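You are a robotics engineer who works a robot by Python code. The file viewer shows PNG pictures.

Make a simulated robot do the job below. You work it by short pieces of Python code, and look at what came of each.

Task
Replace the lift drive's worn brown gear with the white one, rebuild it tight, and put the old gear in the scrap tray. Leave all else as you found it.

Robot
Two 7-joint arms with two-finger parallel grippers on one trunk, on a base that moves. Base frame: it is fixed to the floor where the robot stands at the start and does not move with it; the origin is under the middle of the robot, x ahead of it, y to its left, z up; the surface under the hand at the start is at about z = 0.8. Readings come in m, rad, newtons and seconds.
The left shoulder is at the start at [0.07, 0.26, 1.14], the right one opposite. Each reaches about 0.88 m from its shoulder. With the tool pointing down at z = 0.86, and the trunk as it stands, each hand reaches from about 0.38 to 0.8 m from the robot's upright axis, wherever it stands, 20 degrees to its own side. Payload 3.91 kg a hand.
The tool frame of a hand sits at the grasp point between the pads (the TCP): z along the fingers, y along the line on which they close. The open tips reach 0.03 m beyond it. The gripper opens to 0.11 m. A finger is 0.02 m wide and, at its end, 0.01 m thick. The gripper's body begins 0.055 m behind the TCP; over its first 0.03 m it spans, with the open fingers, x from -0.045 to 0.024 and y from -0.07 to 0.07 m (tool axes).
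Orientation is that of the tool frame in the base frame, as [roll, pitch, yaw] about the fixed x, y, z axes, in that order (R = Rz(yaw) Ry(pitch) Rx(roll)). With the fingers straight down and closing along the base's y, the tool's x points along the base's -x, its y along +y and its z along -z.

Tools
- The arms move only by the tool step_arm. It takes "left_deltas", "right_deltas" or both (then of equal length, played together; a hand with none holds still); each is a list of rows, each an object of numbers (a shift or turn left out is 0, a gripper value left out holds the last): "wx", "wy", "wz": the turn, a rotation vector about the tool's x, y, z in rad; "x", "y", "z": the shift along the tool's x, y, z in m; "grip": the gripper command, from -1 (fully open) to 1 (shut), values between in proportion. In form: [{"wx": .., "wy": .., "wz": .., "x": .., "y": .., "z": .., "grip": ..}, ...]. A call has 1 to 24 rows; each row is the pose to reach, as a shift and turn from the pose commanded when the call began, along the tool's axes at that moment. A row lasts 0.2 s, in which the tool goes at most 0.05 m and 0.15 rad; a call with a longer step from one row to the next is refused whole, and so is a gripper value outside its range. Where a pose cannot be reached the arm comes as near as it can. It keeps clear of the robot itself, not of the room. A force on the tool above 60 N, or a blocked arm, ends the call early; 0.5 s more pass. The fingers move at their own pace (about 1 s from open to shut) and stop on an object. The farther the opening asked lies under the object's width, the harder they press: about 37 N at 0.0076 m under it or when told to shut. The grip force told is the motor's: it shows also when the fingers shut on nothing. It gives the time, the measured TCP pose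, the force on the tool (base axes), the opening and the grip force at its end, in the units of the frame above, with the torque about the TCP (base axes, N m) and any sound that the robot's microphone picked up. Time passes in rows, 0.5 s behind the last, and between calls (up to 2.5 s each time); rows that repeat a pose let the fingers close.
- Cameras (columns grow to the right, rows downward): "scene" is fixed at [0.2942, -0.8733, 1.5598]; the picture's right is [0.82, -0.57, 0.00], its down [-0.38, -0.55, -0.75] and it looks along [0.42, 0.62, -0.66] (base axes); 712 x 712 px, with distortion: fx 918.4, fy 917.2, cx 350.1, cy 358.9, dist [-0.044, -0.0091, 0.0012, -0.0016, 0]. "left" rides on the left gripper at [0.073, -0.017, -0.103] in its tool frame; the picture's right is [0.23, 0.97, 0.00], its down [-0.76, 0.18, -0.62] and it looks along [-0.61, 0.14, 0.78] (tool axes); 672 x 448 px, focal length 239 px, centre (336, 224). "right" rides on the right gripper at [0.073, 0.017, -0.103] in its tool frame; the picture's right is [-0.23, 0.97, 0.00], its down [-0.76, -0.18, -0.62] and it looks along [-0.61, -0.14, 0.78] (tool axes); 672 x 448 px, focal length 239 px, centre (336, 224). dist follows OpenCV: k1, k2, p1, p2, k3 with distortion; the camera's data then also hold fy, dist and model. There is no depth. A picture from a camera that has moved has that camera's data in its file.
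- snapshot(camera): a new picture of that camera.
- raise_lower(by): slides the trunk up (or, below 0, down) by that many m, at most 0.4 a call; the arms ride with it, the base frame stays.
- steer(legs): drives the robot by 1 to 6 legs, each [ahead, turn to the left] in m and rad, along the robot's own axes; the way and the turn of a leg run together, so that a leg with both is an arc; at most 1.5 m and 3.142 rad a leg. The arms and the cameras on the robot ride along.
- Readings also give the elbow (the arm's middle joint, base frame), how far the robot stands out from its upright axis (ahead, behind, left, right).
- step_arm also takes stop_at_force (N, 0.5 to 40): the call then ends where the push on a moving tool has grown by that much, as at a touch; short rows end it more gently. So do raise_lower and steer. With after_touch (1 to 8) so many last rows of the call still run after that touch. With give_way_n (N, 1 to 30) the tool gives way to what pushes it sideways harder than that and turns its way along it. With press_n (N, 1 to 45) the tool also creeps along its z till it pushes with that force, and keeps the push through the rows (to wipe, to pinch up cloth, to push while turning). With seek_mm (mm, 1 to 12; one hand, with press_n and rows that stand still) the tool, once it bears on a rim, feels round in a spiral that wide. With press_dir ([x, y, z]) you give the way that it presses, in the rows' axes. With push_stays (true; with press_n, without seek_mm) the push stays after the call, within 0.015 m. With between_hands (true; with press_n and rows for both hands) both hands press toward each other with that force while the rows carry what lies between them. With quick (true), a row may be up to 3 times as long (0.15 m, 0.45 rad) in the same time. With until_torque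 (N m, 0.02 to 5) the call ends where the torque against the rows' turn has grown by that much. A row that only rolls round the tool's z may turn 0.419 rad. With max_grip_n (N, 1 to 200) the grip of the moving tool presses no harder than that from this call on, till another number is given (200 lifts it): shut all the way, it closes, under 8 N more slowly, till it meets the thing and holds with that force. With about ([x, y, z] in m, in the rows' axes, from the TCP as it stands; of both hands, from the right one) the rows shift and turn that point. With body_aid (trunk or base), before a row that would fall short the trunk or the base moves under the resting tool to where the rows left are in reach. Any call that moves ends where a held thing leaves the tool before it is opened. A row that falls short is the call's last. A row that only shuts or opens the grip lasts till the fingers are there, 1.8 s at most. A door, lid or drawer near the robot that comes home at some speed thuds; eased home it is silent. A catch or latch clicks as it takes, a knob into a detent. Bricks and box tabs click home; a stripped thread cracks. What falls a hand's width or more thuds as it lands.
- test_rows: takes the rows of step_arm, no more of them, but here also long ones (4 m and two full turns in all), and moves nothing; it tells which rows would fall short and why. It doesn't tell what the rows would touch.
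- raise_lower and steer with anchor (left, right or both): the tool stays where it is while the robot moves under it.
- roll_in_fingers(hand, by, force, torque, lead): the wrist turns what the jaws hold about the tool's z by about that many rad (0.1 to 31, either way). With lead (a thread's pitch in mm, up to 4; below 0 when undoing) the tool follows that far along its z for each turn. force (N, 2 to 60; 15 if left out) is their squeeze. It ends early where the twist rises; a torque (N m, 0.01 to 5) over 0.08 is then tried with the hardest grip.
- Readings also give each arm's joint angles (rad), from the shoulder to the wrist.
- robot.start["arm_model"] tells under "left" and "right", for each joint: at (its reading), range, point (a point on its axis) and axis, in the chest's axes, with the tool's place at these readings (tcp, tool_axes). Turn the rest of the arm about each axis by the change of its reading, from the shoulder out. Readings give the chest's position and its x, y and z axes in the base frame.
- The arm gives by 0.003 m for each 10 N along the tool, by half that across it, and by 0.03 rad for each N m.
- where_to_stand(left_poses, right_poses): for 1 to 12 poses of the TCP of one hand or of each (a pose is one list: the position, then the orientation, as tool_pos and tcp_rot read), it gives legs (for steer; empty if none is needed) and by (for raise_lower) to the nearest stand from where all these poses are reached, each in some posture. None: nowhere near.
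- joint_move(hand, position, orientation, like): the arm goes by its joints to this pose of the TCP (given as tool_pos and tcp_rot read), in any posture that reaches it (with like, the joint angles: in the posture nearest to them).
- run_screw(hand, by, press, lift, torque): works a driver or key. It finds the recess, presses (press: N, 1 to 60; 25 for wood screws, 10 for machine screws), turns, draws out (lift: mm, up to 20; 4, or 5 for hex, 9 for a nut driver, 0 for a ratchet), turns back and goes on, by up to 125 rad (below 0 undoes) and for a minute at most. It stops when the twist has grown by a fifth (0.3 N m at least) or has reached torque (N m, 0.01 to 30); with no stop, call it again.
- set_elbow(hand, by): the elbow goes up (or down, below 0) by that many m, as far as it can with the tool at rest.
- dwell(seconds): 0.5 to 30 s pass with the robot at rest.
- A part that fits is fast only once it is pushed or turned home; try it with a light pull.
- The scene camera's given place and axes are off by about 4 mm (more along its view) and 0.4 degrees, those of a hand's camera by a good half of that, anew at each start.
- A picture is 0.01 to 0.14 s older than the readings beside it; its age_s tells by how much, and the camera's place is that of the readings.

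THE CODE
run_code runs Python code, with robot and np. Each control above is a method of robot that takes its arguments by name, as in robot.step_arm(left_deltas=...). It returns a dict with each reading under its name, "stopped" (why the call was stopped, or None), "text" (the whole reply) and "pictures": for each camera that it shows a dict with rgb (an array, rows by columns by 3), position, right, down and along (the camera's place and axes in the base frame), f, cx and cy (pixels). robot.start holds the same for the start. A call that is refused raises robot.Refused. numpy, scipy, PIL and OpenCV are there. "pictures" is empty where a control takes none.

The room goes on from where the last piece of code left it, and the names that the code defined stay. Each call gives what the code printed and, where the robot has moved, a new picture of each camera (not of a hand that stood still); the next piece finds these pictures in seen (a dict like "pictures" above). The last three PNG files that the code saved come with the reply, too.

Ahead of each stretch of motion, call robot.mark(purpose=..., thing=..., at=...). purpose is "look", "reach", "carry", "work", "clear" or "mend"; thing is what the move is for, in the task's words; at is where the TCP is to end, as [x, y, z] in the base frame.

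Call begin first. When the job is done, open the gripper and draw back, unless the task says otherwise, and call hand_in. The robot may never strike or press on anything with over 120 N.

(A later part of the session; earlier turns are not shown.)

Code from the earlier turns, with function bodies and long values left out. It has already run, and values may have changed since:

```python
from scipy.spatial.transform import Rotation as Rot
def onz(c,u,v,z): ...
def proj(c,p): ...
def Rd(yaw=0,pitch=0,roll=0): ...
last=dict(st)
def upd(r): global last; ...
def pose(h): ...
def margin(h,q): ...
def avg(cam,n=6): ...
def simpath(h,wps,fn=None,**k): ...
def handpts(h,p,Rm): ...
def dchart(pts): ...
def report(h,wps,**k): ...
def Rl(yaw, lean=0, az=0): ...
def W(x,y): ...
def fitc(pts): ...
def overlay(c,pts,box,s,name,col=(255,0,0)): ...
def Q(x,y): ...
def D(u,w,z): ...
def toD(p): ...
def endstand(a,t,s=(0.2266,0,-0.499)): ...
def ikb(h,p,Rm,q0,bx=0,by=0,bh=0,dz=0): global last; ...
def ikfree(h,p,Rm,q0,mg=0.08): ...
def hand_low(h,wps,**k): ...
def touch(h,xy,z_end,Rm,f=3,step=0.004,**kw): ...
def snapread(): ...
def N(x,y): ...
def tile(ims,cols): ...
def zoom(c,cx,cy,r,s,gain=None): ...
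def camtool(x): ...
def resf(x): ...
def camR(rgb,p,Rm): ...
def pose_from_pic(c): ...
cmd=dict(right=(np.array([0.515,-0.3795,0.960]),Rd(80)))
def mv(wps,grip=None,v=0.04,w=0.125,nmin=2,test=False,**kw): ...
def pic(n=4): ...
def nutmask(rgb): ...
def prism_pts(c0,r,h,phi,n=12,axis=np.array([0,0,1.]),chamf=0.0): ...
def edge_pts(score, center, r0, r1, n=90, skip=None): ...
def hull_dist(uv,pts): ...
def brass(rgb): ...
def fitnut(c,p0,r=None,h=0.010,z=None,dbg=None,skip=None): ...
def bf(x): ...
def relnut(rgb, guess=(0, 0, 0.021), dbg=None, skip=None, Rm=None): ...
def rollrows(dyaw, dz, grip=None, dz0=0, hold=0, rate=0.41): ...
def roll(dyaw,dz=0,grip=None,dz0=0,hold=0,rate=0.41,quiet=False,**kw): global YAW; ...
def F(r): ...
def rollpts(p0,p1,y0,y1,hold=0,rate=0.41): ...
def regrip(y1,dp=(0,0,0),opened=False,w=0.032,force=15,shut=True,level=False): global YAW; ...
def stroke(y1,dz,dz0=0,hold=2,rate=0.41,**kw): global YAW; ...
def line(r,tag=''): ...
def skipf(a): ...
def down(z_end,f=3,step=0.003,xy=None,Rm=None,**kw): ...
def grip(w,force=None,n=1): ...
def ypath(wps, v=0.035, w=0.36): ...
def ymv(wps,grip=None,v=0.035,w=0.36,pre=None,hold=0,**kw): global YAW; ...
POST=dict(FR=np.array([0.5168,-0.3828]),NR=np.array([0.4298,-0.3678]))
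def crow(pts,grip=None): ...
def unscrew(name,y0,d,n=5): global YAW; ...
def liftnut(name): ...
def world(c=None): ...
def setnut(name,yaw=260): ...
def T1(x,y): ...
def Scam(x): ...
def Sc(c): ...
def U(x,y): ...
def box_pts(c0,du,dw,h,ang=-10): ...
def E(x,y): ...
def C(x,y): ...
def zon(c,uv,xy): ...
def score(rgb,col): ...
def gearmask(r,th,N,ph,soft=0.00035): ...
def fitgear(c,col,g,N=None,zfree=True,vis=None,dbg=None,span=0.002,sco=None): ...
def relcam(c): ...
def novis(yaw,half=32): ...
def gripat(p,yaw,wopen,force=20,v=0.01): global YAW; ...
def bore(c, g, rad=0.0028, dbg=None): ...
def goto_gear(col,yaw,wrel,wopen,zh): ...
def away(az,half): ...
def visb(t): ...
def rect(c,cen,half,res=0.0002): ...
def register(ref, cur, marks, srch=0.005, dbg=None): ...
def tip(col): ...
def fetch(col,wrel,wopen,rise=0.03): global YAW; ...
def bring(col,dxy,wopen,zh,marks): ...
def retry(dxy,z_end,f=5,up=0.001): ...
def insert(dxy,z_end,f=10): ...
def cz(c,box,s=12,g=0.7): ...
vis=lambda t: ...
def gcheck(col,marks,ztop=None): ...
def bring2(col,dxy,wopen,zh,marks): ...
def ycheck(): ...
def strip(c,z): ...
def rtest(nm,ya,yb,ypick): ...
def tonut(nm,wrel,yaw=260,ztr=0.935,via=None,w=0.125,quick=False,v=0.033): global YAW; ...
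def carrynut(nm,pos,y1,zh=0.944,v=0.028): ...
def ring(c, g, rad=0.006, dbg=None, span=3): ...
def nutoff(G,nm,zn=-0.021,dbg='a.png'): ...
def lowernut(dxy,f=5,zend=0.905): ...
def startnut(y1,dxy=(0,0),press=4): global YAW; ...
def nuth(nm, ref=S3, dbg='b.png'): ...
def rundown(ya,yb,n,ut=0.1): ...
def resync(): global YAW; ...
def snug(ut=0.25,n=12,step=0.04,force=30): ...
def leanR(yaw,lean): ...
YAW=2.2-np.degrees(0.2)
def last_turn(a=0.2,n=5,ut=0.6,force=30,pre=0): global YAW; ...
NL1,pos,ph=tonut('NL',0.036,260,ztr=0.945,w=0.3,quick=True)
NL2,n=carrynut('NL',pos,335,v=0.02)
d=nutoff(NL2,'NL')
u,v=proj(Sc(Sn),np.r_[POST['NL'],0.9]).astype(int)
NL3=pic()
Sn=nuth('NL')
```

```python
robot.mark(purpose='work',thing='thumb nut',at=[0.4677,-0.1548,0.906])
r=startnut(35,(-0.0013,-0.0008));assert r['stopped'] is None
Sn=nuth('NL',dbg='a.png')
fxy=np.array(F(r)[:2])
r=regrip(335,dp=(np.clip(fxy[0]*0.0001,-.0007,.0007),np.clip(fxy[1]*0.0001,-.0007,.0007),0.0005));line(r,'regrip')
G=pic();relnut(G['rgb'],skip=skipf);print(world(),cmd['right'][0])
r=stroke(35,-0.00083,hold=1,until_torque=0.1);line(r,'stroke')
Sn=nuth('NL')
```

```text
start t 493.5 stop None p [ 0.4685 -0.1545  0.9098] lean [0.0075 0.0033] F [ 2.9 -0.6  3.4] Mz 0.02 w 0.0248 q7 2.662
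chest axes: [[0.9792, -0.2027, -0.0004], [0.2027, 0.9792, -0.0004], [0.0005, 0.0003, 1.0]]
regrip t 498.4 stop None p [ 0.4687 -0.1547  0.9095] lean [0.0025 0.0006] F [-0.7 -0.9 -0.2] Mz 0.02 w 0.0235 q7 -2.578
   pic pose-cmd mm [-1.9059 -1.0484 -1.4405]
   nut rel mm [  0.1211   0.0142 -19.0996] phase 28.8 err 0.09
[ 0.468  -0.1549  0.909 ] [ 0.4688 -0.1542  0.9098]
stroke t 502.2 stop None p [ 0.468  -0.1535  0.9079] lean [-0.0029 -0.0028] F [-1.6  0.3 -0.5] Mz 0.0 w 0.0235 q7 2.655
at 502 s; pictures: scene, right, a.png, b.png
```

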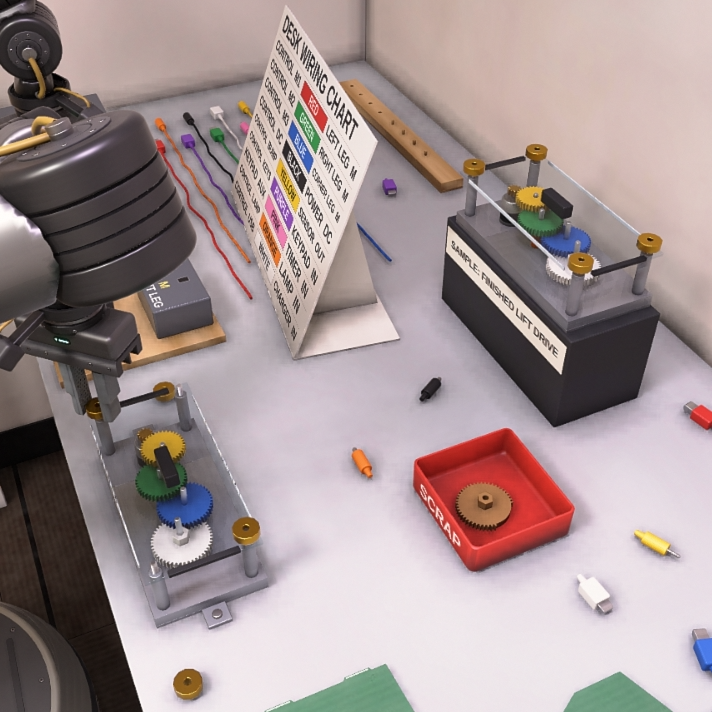

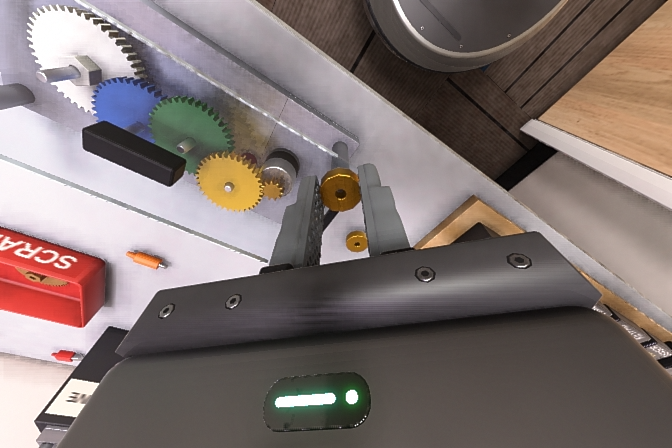

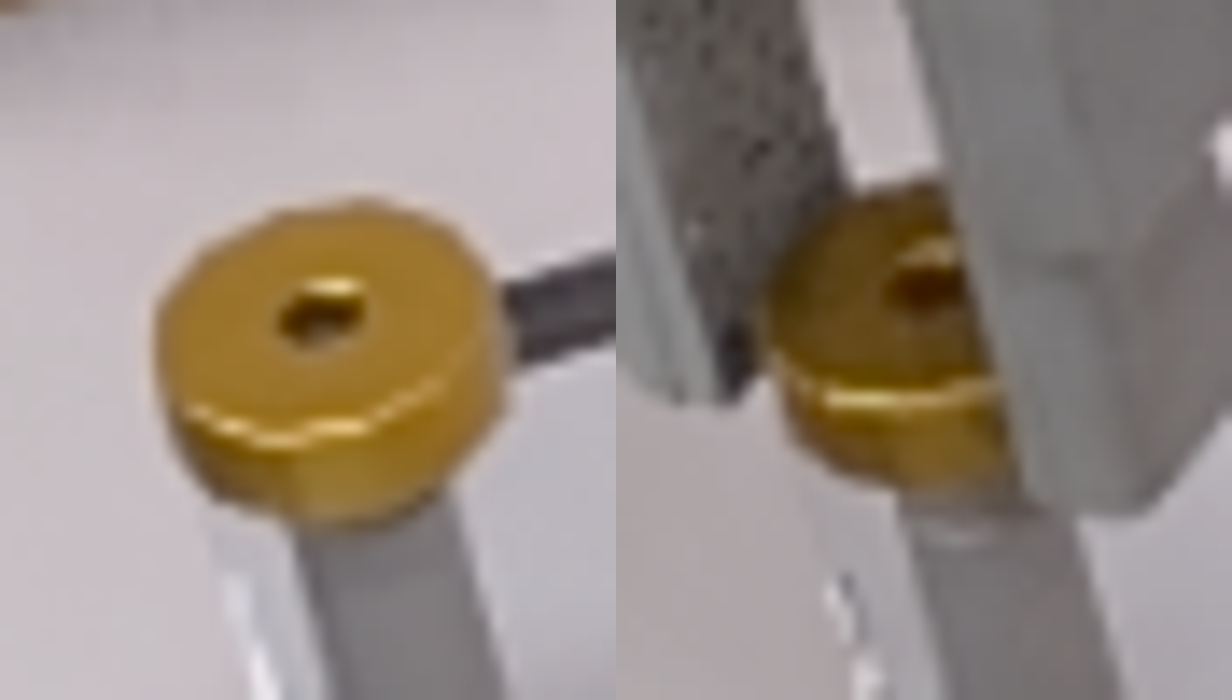

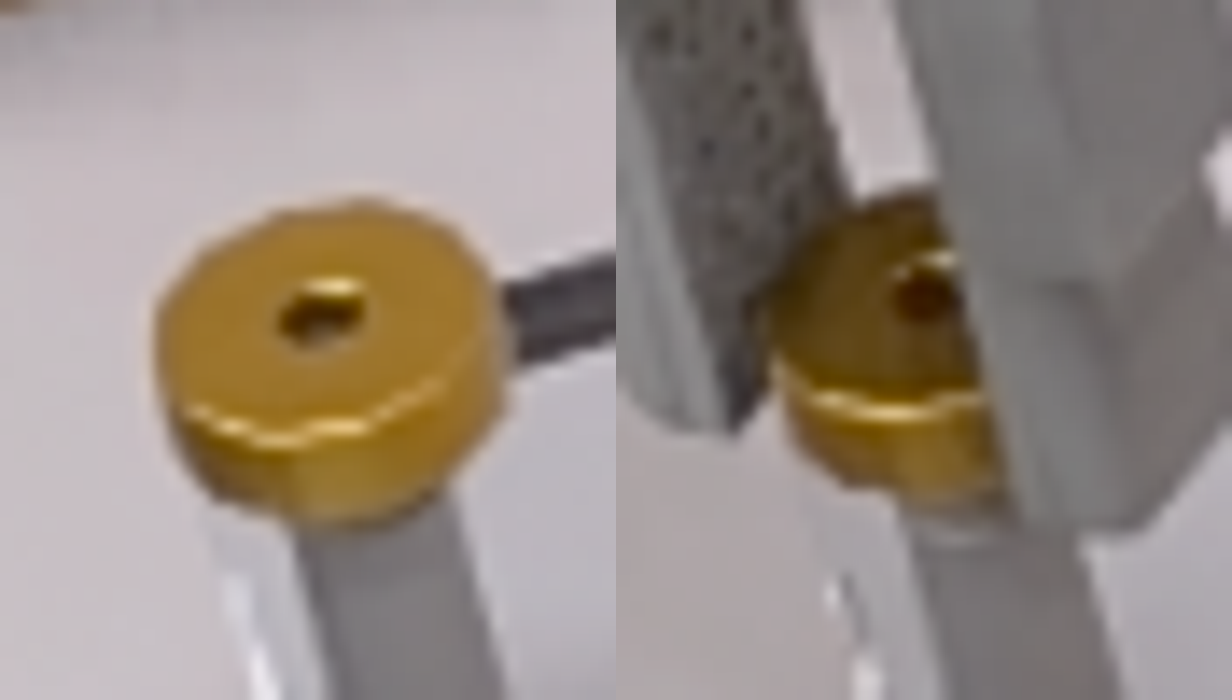

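```python
r=regrip(335,dp=(-0.0003,0,0.0003));line(r,'regrip')
r=rundown(335,35,2);assert r['stopped'] is None
r=stroke(35,-0.00083,hold=0,rate=0.24,until_torque=0.1);line(r,'stroke')
Sn=nuth('NL')
```

```text
regrip t 507.0 stop None p [ 0.4676 -0.1548  0.9087] lean [ 0.0002 -0.0019] F [0.5 2.5 0.6] Mz -0.03 w 0.0251 q7 -2.576
stroke t 510.2 stop None p [ 0.4677 -0.1542  0.9092] lean [ 0.0008 -0.0063] F [ 1.9 -0.1  3.6] Mz -0.01 w 0.0251 q7 2.662
regrip t 515.4 stop None p [ 0.4672 -0.1535  0.9067] lean [0.0051 0.0016] F [0.7 2.1 1. ] Mz 0.03 w 0.0249 q7 -2.578
stroke t 518.8 stop None p [ 0.4688 -0.1542  0.9068] lean [0.0038 0.0034] F [3.3 3.7 0. ] Mz 0.03 w 0.0234 q7 2.658
regrip t 524.1 stop None p [ 0.466  -0.1548  0.907 ] lean [0.0002 0.0005] F [1.3 2.3 0.1] Mz 0.04 w 0.0253 q7 -2.578
stroke t 528.8 stop stopped in row 22 (right hand): the torque grew by the amount asked; the commanded pose is now the measured one p [ 0.4685 -0.1547  0.9066] lean [-0.     -0.0021] F [-0.1  0.   1.2] Mz -0.04 w 0.0253 q7 1.993
at 529 s; pictures: scene, right, b.png
```

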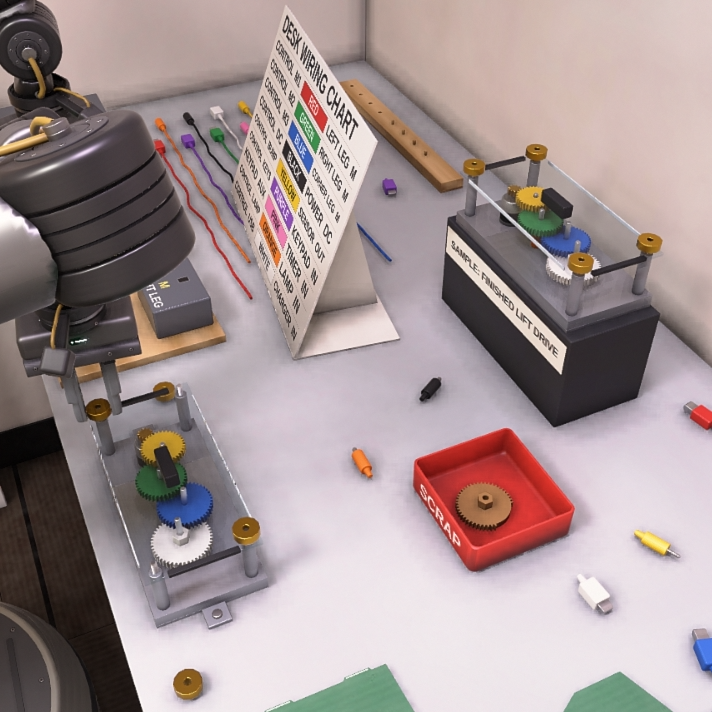

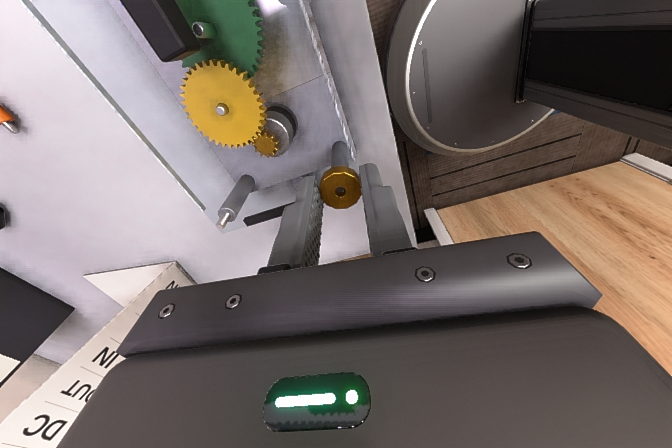

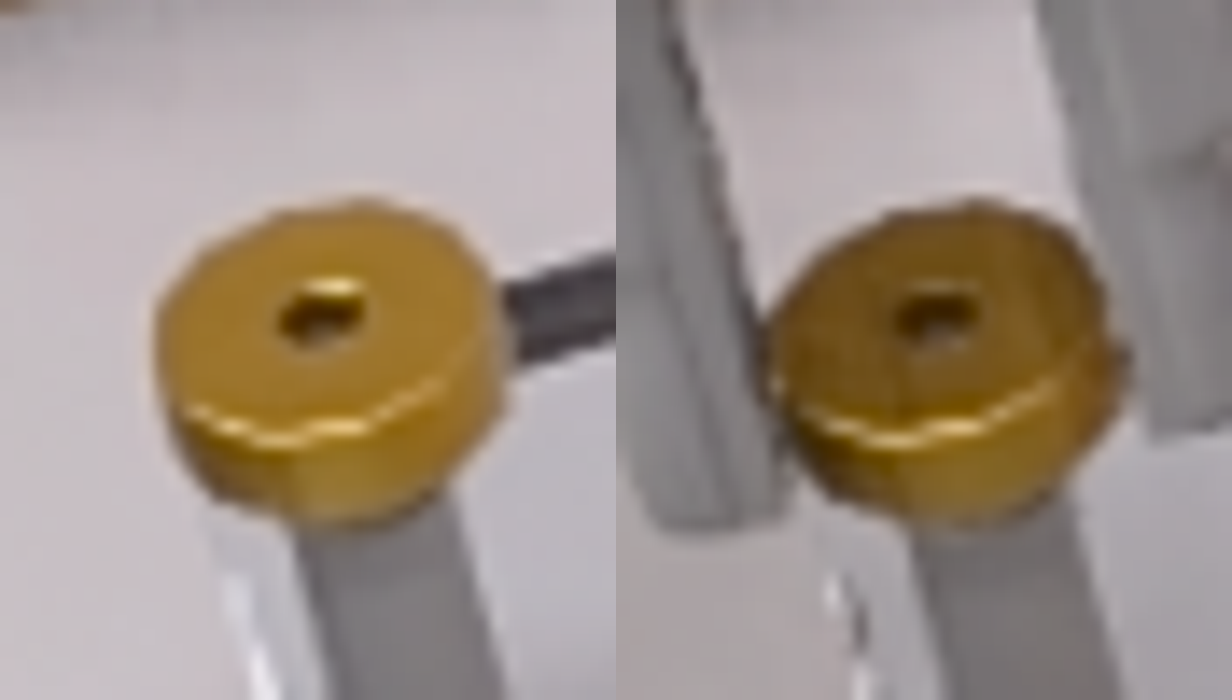

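```python
resync();G0=avg('right',4)
r=last_turn(0.5,8,ut=0.55,pre=1)
G1_=avg('right',4)
tile([zoom(c,340,188,32,10) for c in (G0,G1_)],2).save('a.png')
```

```text
snug t 532.5 stop None p [ 0.4681 -0.1548  0.9066] lean [-0.0033 -0.001 ] F [-0.45  0.13  0.46] Mz 0.0 w 0.0248 q7 2.485
   yaw 44.5 M [-0.04, -0.04, 0.0] gf 28.7 []
at 533 s; pictures: scene, right, a.png
```

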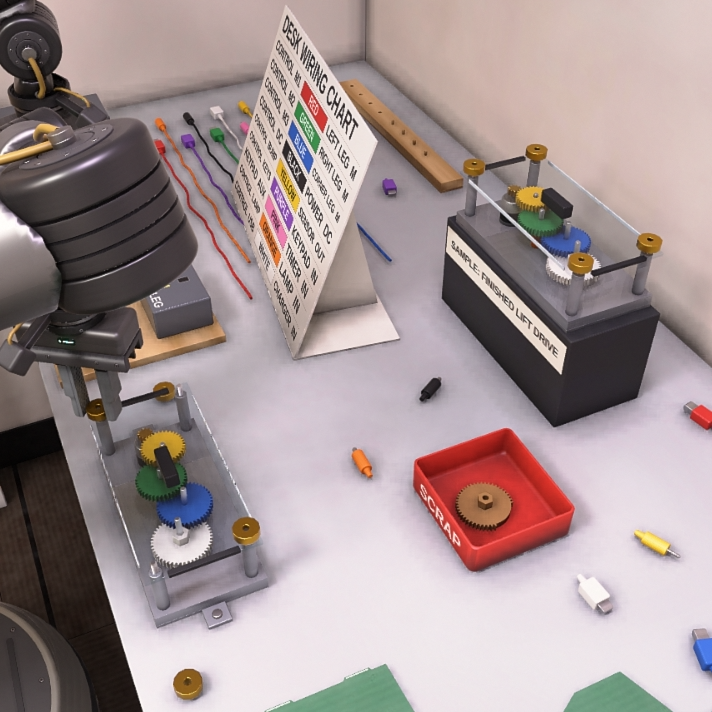

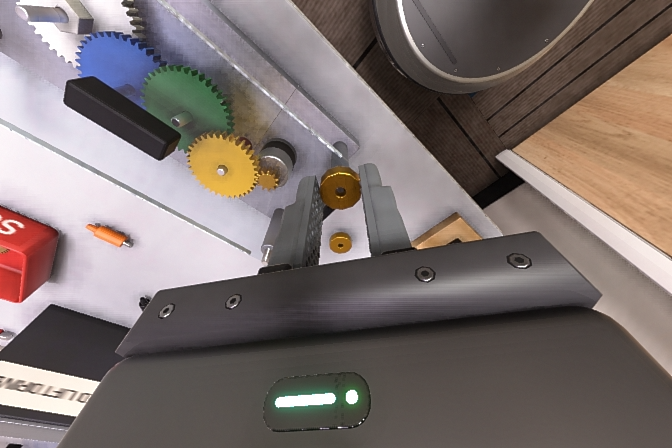

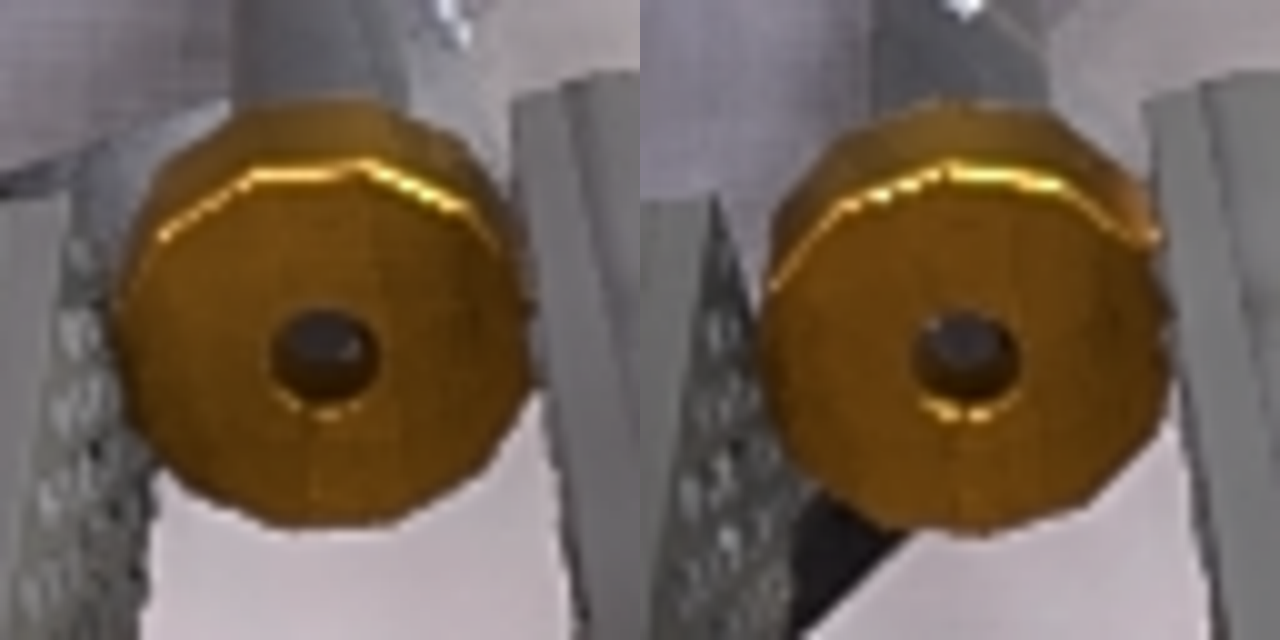

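```python
print(last['text']);print([k for k in last.keys()])
for G,y in ((G0,73.1),(G1_,44.5)):
    relnut(G['rgb'],skip=skipf,Rm=Rd(y))
Sn=nuth('NL')
```

```text
time_s: 532.5
left_tool_pos: [0.5651, 0.1469, 0.9709]
left_tcp_rot: [-3.141, -0.003, -1.441]
left_contact_force: [-0.7, -0.5, 0.2]
left_mean force: [0.34, -0.03, 0.12]
left_moment: [-0.02, 0.01, -0.01]
left_grip_width: 0.0347
left_finger_force: 0.1
left_joint angles: [2.087, 0.503, -1.934, 2.189, -1.225, 0.307, -1.15]
left_elbow: [0.5538, 0.3751, 1.3016]
right_tool_pos: [0.4681, -0.1548, 0.9066]
right_tcp_rot: [3.14, -0.003, -2.362]
right_contact_force: [-0.8, -0.7, 3.7]
right_mean force: [-0.45, 0.13, 0.46]
right_moment: [-0.04, -0.04, 0.0]
right_grip_width: 0.0248
right_finger_force: 28.7
right_joint angles: [1.885, 0.305, -1.859, 2.229, -1.239, 0.124, 2.485]
right_elbow: [0.4446, -0.3754, 1.2449]
right joints allow a turn about the tool's z of: [0.524, -5.411]
trunk travel left (down, up): [-0.649, 0.291]
robot x, y, heading: [0.0999, 0.0478, -0.202]
stands out: [0.498, 0.284, 0.49, 0.419]
chest position: [0.101, 0.0456, 1.1398]
chest axes: [[0.9792, -0.2028, 0.0], [0.2028, 0.9792, 0.0], [0.0, 0.0, 1.0]]
['stopped', 'text', 'time_s', 'left_tool_pos', 'left_tcp_rot', 'left_contact_force', 'left_moment', 'left_grip_width', 'left_finger_force', 'left_joint angles', 'left_elbow', 'right_tool_pos', 'right_tcp_rot', 'right_contact_force', 'right_moment', 'right_grip_width', 'right_finger_force', 'right_joint angles', 'right_elbow', 'trunk travel left (down, up)', 'robot x, y, heading', 'stands out', 'chest position', 'chest axes', 'pictures', 'arm_model', "right joints allow a turn about the tool's z of", "left joints allow a turn about the tool's z of", 'stopped in row 5 (left hand)', 'left_mean force', 'right_mean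 force', 'fingers rolled', 'strokes', 'stopped in row 5 (right hand)', 'stopped in row 8 (right hand)', 'stopped in row 6 (right hand)', 'stopped in row 17 (right hand)', 'stopped in row 4 (right hand)', 'the right tool went since the first touch', 'stopped in row 3 (right hand)', 'stopped in row 14 (right hand)', 'stopped in row 13 (right hand)', 'stopped in row 11 (right hand)', 'stopped in row 10 (right hand)', 'stopped in row 22 (right hand)', 'stopped in row 7 (right hand)']
   nut rel mm [ -0.1071  -0.4186 -21.0395] phase 18.8 err 0.11
   nut rel mm [ -0.097   -0.0148 -21.1025] phase 7.1 err 0.11
at 533 s; pictures: b.png
```

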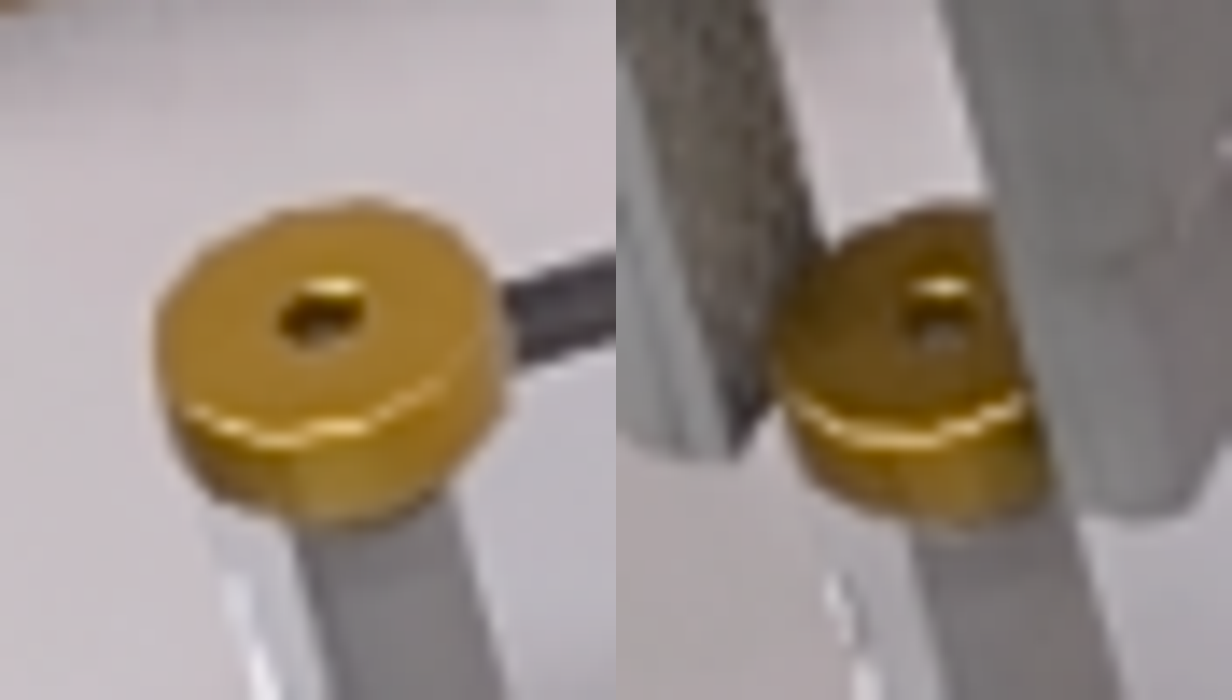

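```python
def last_turn(a=0.2,n=5,ut=0.6,force=None,pre=0):
    global YAW
    rows=[dict(grip=1)]*pre+[dict(wz=a*(k+1)/n) for k in range(n)];rows+=[rows[-1]]*2
    kw={} if force is None else dict(max_grip_n=force)
    r=upd(robot.step_arm(right_deltas=rows,until_torque=ut,**kw));line(r,'snug')
    if r['stopped'] is None: YAW-=np.degrees(a);cmd['right']=(cmd['right'][0],cmd['right'][1]@Rot.from_rotvec([0,0,a]).as_matrix())
    else: resync()
    print('   yaw %.1f'%YAW,'M',r['right_moment'],'gf',r['right_finger_force'],[l for l in r['text'].splitlines() if 'sound' in l or 'hear' in l or 'crack' in l])
    G=avg('right',4);relnut(G['rgb'],skip=skipf,Rm=Rd(YAW));return r,G
r,G2_=last_turn(0.22,5,ut=0.5)
tile([zoom(c,340,188,32,10) for c in (G1_,G2_)],2).save('a.png')
```

```text
snug t 534.1 stop None p [ 0.4683 -0.1542  0.9067] lean [-0.001 -0.006] F [-0.04 -0.33  0.97] Mz 0.14 w 0.0234 q7 2.712
   yaw 31.9 M [0.0, 0.04, 0.14] gf 23.6 []
   nut rel mm [  0.0519   0.0492 -21.0086] phase 7.2 err 0.11
at 534 s; pictures: scene, right, a.png
```

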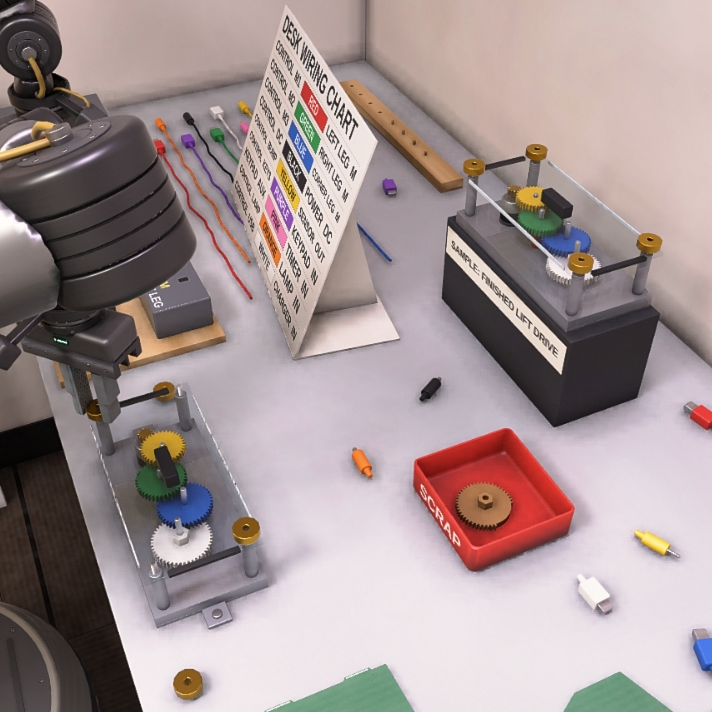

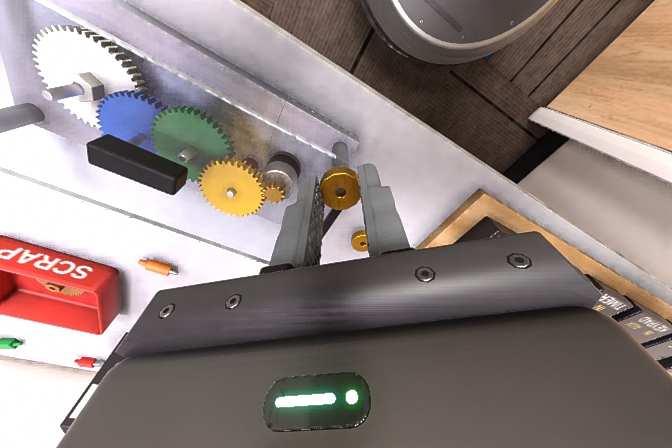

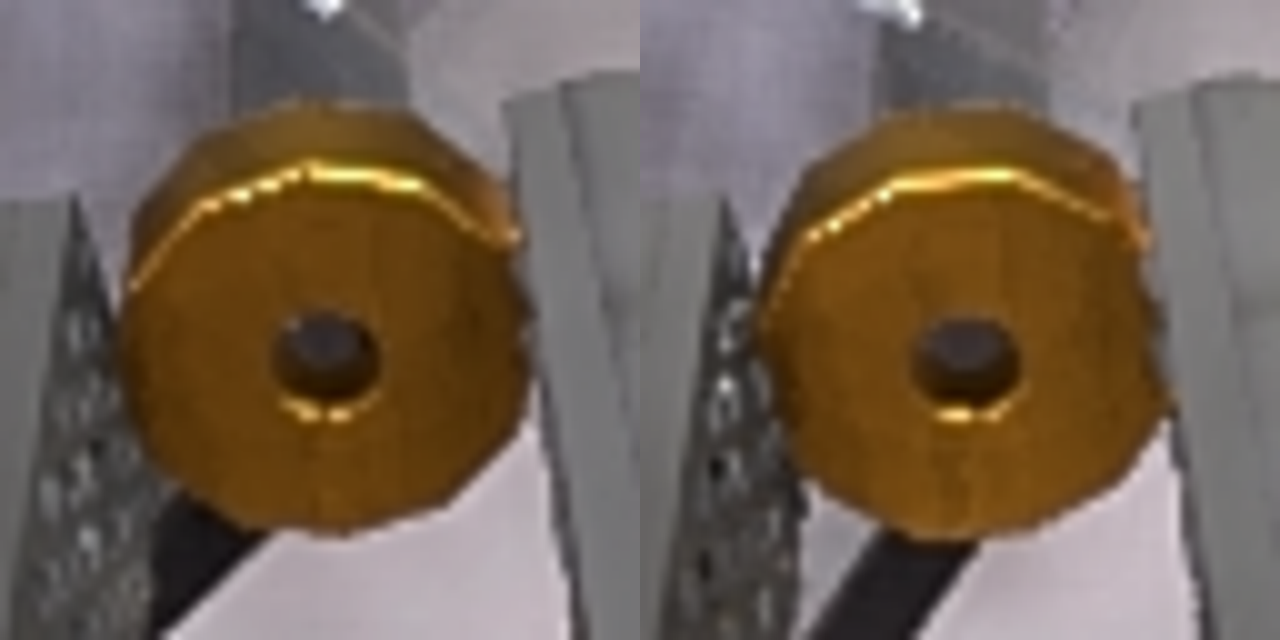

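```python
print(robot.test_rows(right_deltas=[dict(wz=0.27)])['text'])
r,G3_=last_turn(0.27,6,ut=0.5)
tile([zoom(c,340,188,32,10) for c in (G2_,G3_)],2).save('a.png')
```

```text
every row is in reach
snug t 536.9 stop None p [ 0.4683 -0.154   0.9066] lean [-0.0011  0.0003] F [-0.25 -0.09  2.92] Mz 0.31 w 0.0237 q7 2.969
   yaw 16.4 M [-0.14, 0.05, 0.31] gf 25.5 []
   nut rel mm [ -0.2335   0.017  -20.4911] phase 0.3 err 0.12
at 537 s; pictures: scene, right, a.png
```

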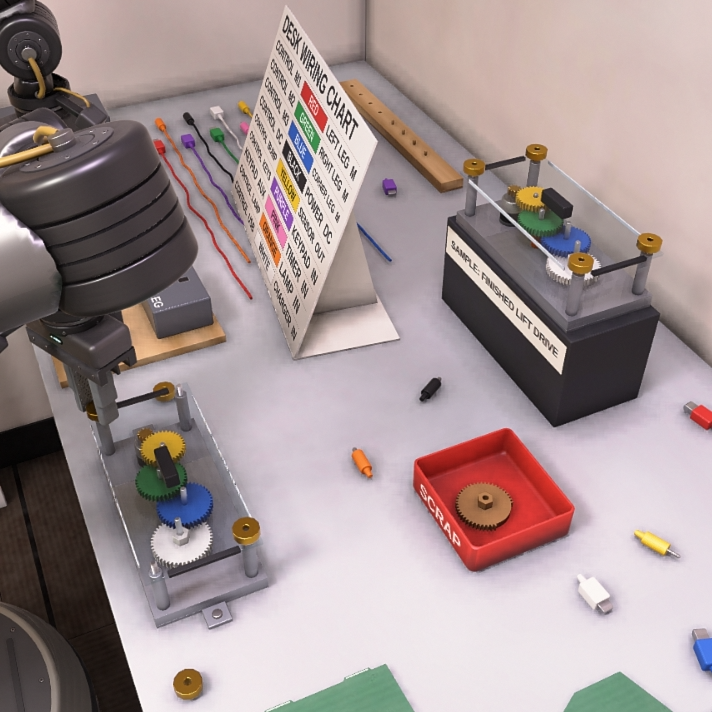

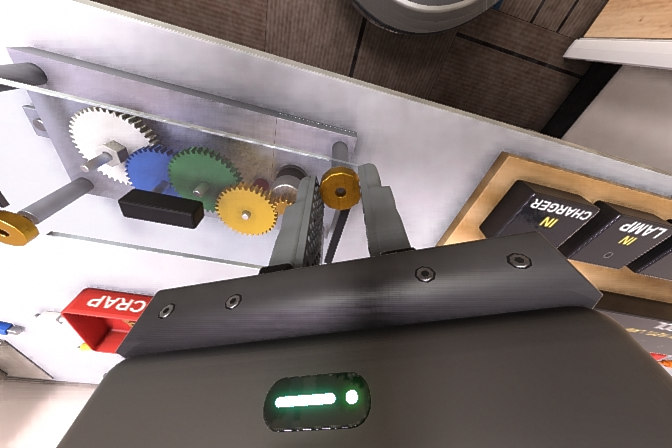

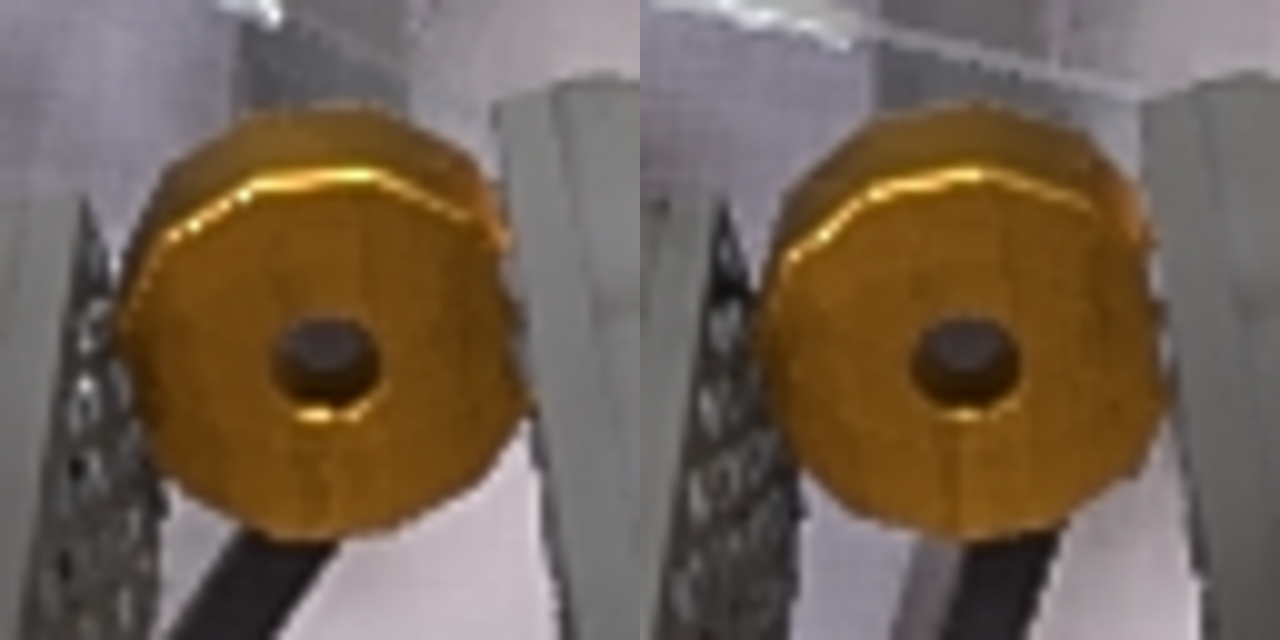

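```python
print(onz(Sc(Sn),297,357,0.8),onz(Sc(Sn),232,205,0.8))
FL1,pos,ph=tonut('FL',0.036,260,ztr=0.942,w=0.3,quick=True)
print(pose('right')[0]-cmd['right'][0], last['right_tcp_rot'])
```

```text
[ 0.7308 -0.1239  0.8   ] [0.8376 0.2366 0.8   ]
19 every row is in reach
mv t 541.4 stop None p [ 0.5621 -0.0935  0.8552] lean [ 0.0026 -0.0004] F [ 0.8 -0.2 -0.7] Mz -0.03 w 0.038 q7 -1.426
   pic pose-cmd mm [-0.3618 -1.5573 -0.3212]
   nut rel mm [  1.4988   0.2133 -41.9497] phase 24.8 err 0.18
   bore mm [  1.909    0.3554 -41.9497] px [342.2109 173.8953] q 0.67
[-0.0004  0.0003 -0.0008] [3.139, 0.0, 1.398]
at 541 s; pictures: scene, right, a.png
```

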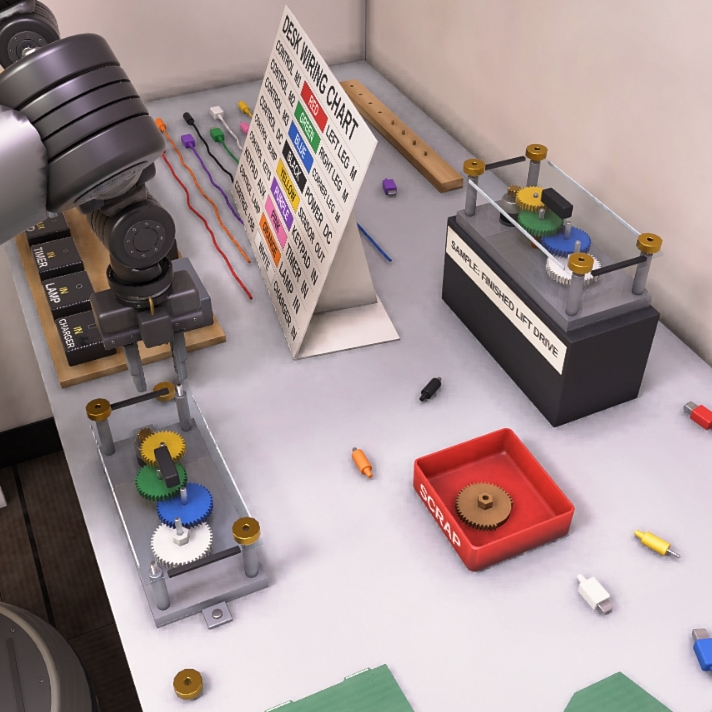

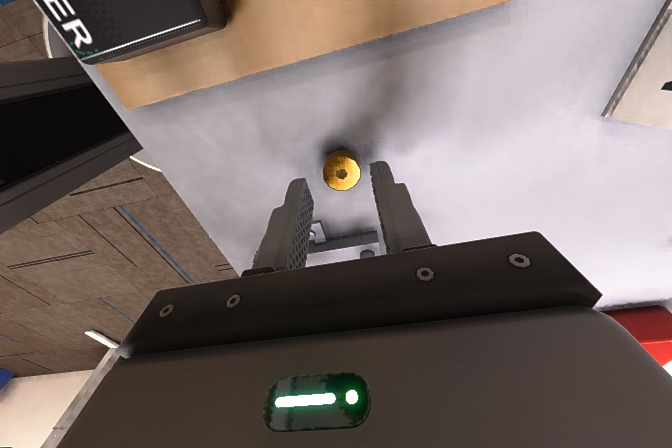

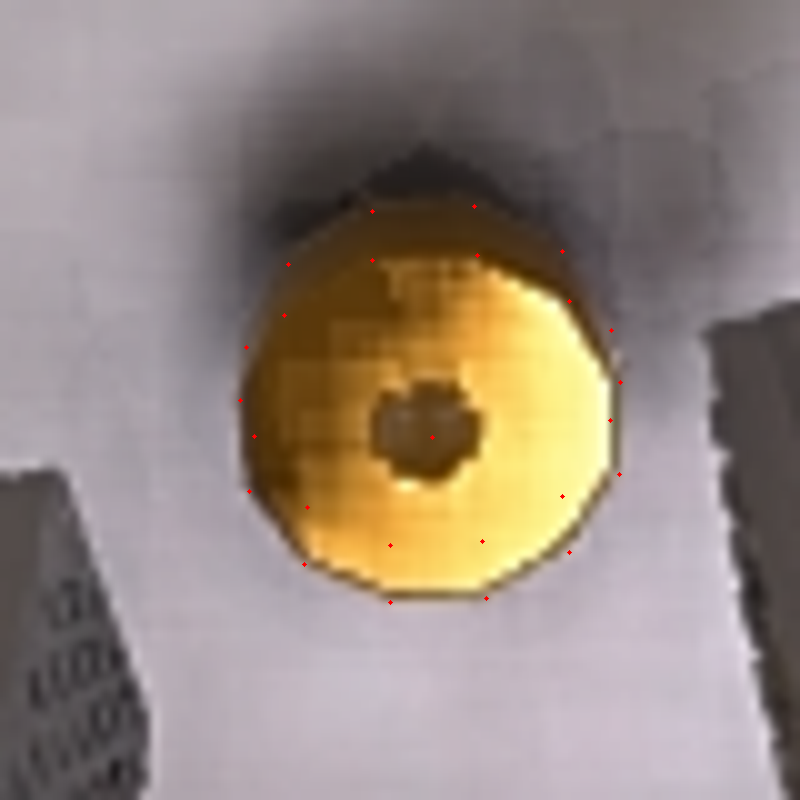

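```python
FL2,n=carrynut('FL',np.array([0.0014,0.0005,-0.0423]),327,v=0.02)
d=nutoff(FL2,'FL');print(d*1000)
Sn=avg('scene',10);u,v=proj(Sc(Sn),np.r_[POST['FL'],0.9]).astype(int);cz(Sn,(u-35,v-45,u+35,v+45),10).save('b.png');print(u-35,v-45)
print(proj(Sc(Sn),np.array([np.r_[POST['FL'],z] for z in (0.869,0.883,0.923)])))
```

```text
grip t 543.6 stop None p [ 0.5624 -0.0932  0.8341] lean [ 0.0042 -0.0028] F [-0.02  0.08  0.24] Mz 0.01 w 0.0249 q7 -1.435
   gf 17.5
   pic pose-cmd mm [-0.9459 -1.3748  0.7245]
   nut rel mm [ -0.2069  -0.7613 -21.1935] phase 26.3 err 0.11
mv t 547.1 stop None p [ 0.5534 -0.1699  0.9449] lean [-0.0014  0.0016] F [ 0.03  0.22 -0.5 ] Mz 0.02 w 0.0249 q7 -2.67
   read-cmd mm [-0.58   -0.1879  0.9   ]
   pic pose-cmd mm [-0.9141 -1.2024 -0.5714]
   nut rel mm [ -0.2247   0.2309 -19.9089] phase 2.0 err 0.06
   ring mm [ 554.9044 -168.9346  869.    ] r 6.17 px [340.883  155.4641] q 0.50
cmd R nut [  0.2309  -0.2195 -21.    ] r 12.978709388611925 post-nut mm [0.6934 0.997 ]
   ring mm [ 554.7934 -168.8357  869.    ] r 6.18 px [340.8562 155.4793] q 0.50
read R nut [  0.195   -0.1738 -21.    ] r 12.974427173080613 post-nut mm [0.6184 1.0501]
lag [-0.7137 -0.5937  0.3114]
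[0.6559 1.0235]
141 326
[[180.1494 392.9084]
 [178.5557 383.5324]
 [173.8424 355.7576]]
at 547 s; pictures: scene, right, a.png, b.png
```

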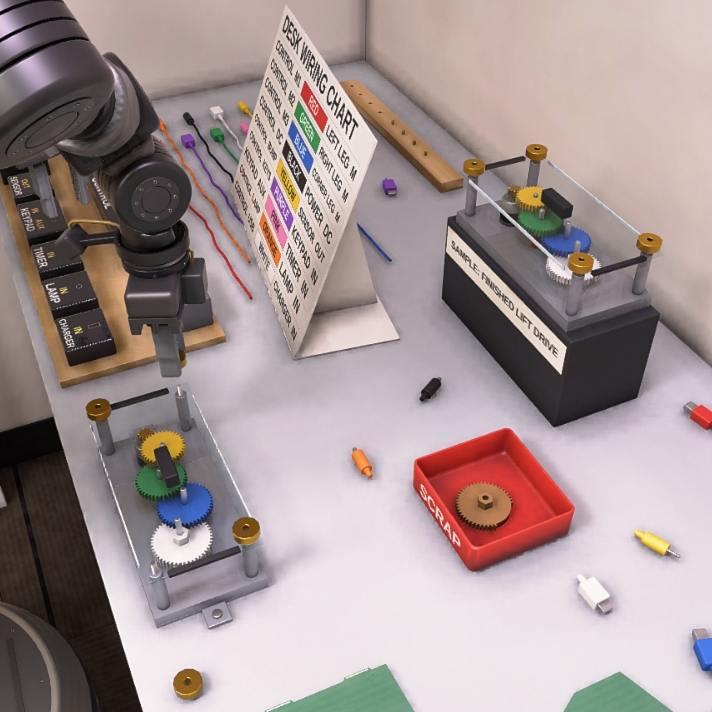

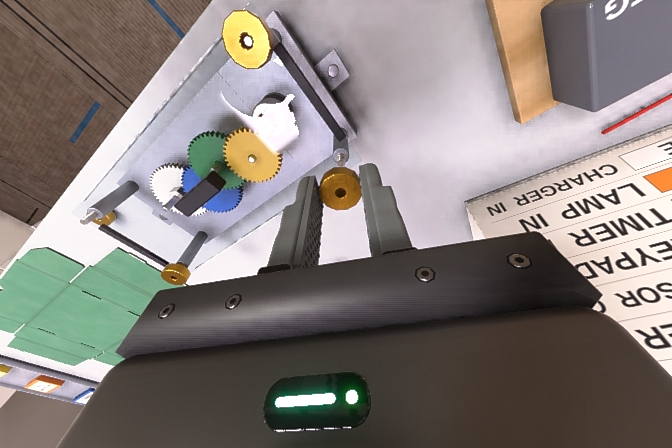

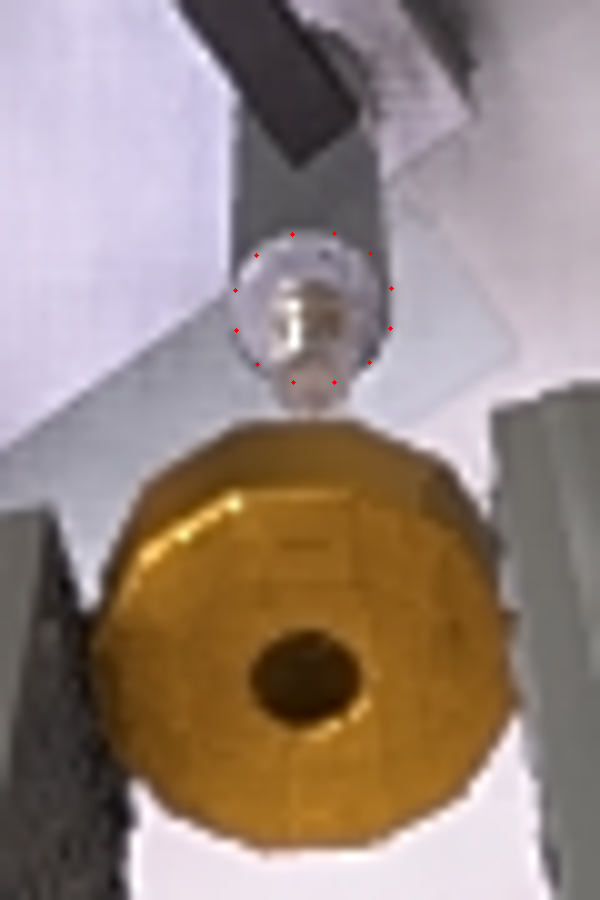

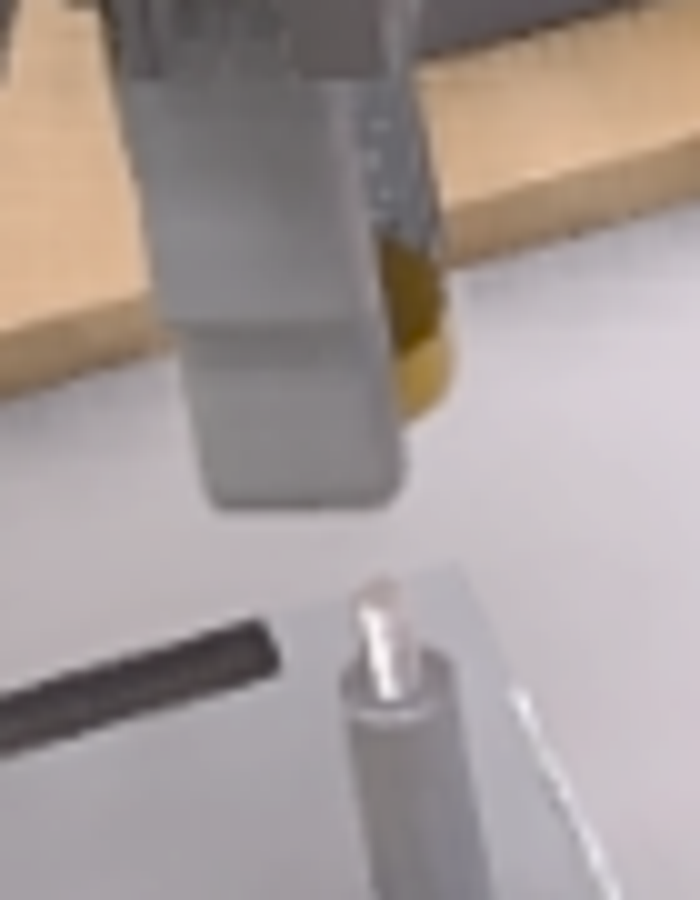

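```python
r=lowernut(np.array([0.0007,0.0008]))
assert r['stopped'] is not None and cmd['right'][0][2]<0.9135
wd=world();print(wd)
robot.mark(purpose='work',thing='thumb nut',at=[0.5546,-0.1702,0.906])
r=startnut(12,0.6*(wd-cmd['right'][0])[:2]);assert r['stopped'] is None
Sn=nuth('FL',dbg='a.png')
fxy=np.array(F(r)[:2])
r=regrip(327,dp=(np.clip(fxy[0]*0.0001,-.0007,.0007),np.clip(fxy[1]*0.0001,-.0007,.0007),0.0005));line(r,'regrip')
G=pic();relnut(G['rgb'],skip=skipf);print(world(),cmd['right'][0])
r=stroke(12,-0.00087,hold=1,until_torque=0.1);line(r,'stroke')
Sn=nuth('FL')
```

```text
down t 549.5 stop stopped in row 10 (right hand): the force on the tool changed by as much as was asked; the commanded pose now lies on the row's line, as far along as the tool got p [ 0.5543 -0.1686  0.9092] lean [ 0.0015 -0.0014] F [ 1.8 -1.3  0.9] Mz 0.01 w 0.0249 q7 -2.669
[ 0.5547 -0.1689  0.9093]
[ 0.5542 -0.1689  0.9093]
start t 553.1 stop None p [ 0.5576 -0.1685  0.9093] lean [ 0.0074 -0.001 ] F [ 8.5 -3.1  2.6] Mz 0.02 w 0.0236 q7 2.691
chest axes: [[0.9792, -0.2029, -0.0009], [0.2029, 0.9792, 0.0001], [0.0009, -0.0002, 1.0]]
regrip t 558.7 stop None p [ 0.5538 -0.1692  0.9083] lean [-0.0017 -0.0008] F [-1.9 -1.4  1.9] Mz 0.03 w 0.0234 q7 -2.693
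   pic pose-cmd mm [ 0.0304 -1.4488 -1.4425]
   nut rel mm [ -0.3563   0.2704 -19.0243] phase 5.5 err 0.08
[ 0.5543 -0.1698  0.9082] [ 0.5551 -0.1692  0.9095]
stroke t 562.1 stop None p [ 0.5543 -0.1707  0.9068] lean [-0.0008 -0.0059] F [-0.4 -3.9 -0.3] Mz 0.02 w 0.0234 q7 2.738
at 562 s; pictures: scene, right, a.png, b.png
```

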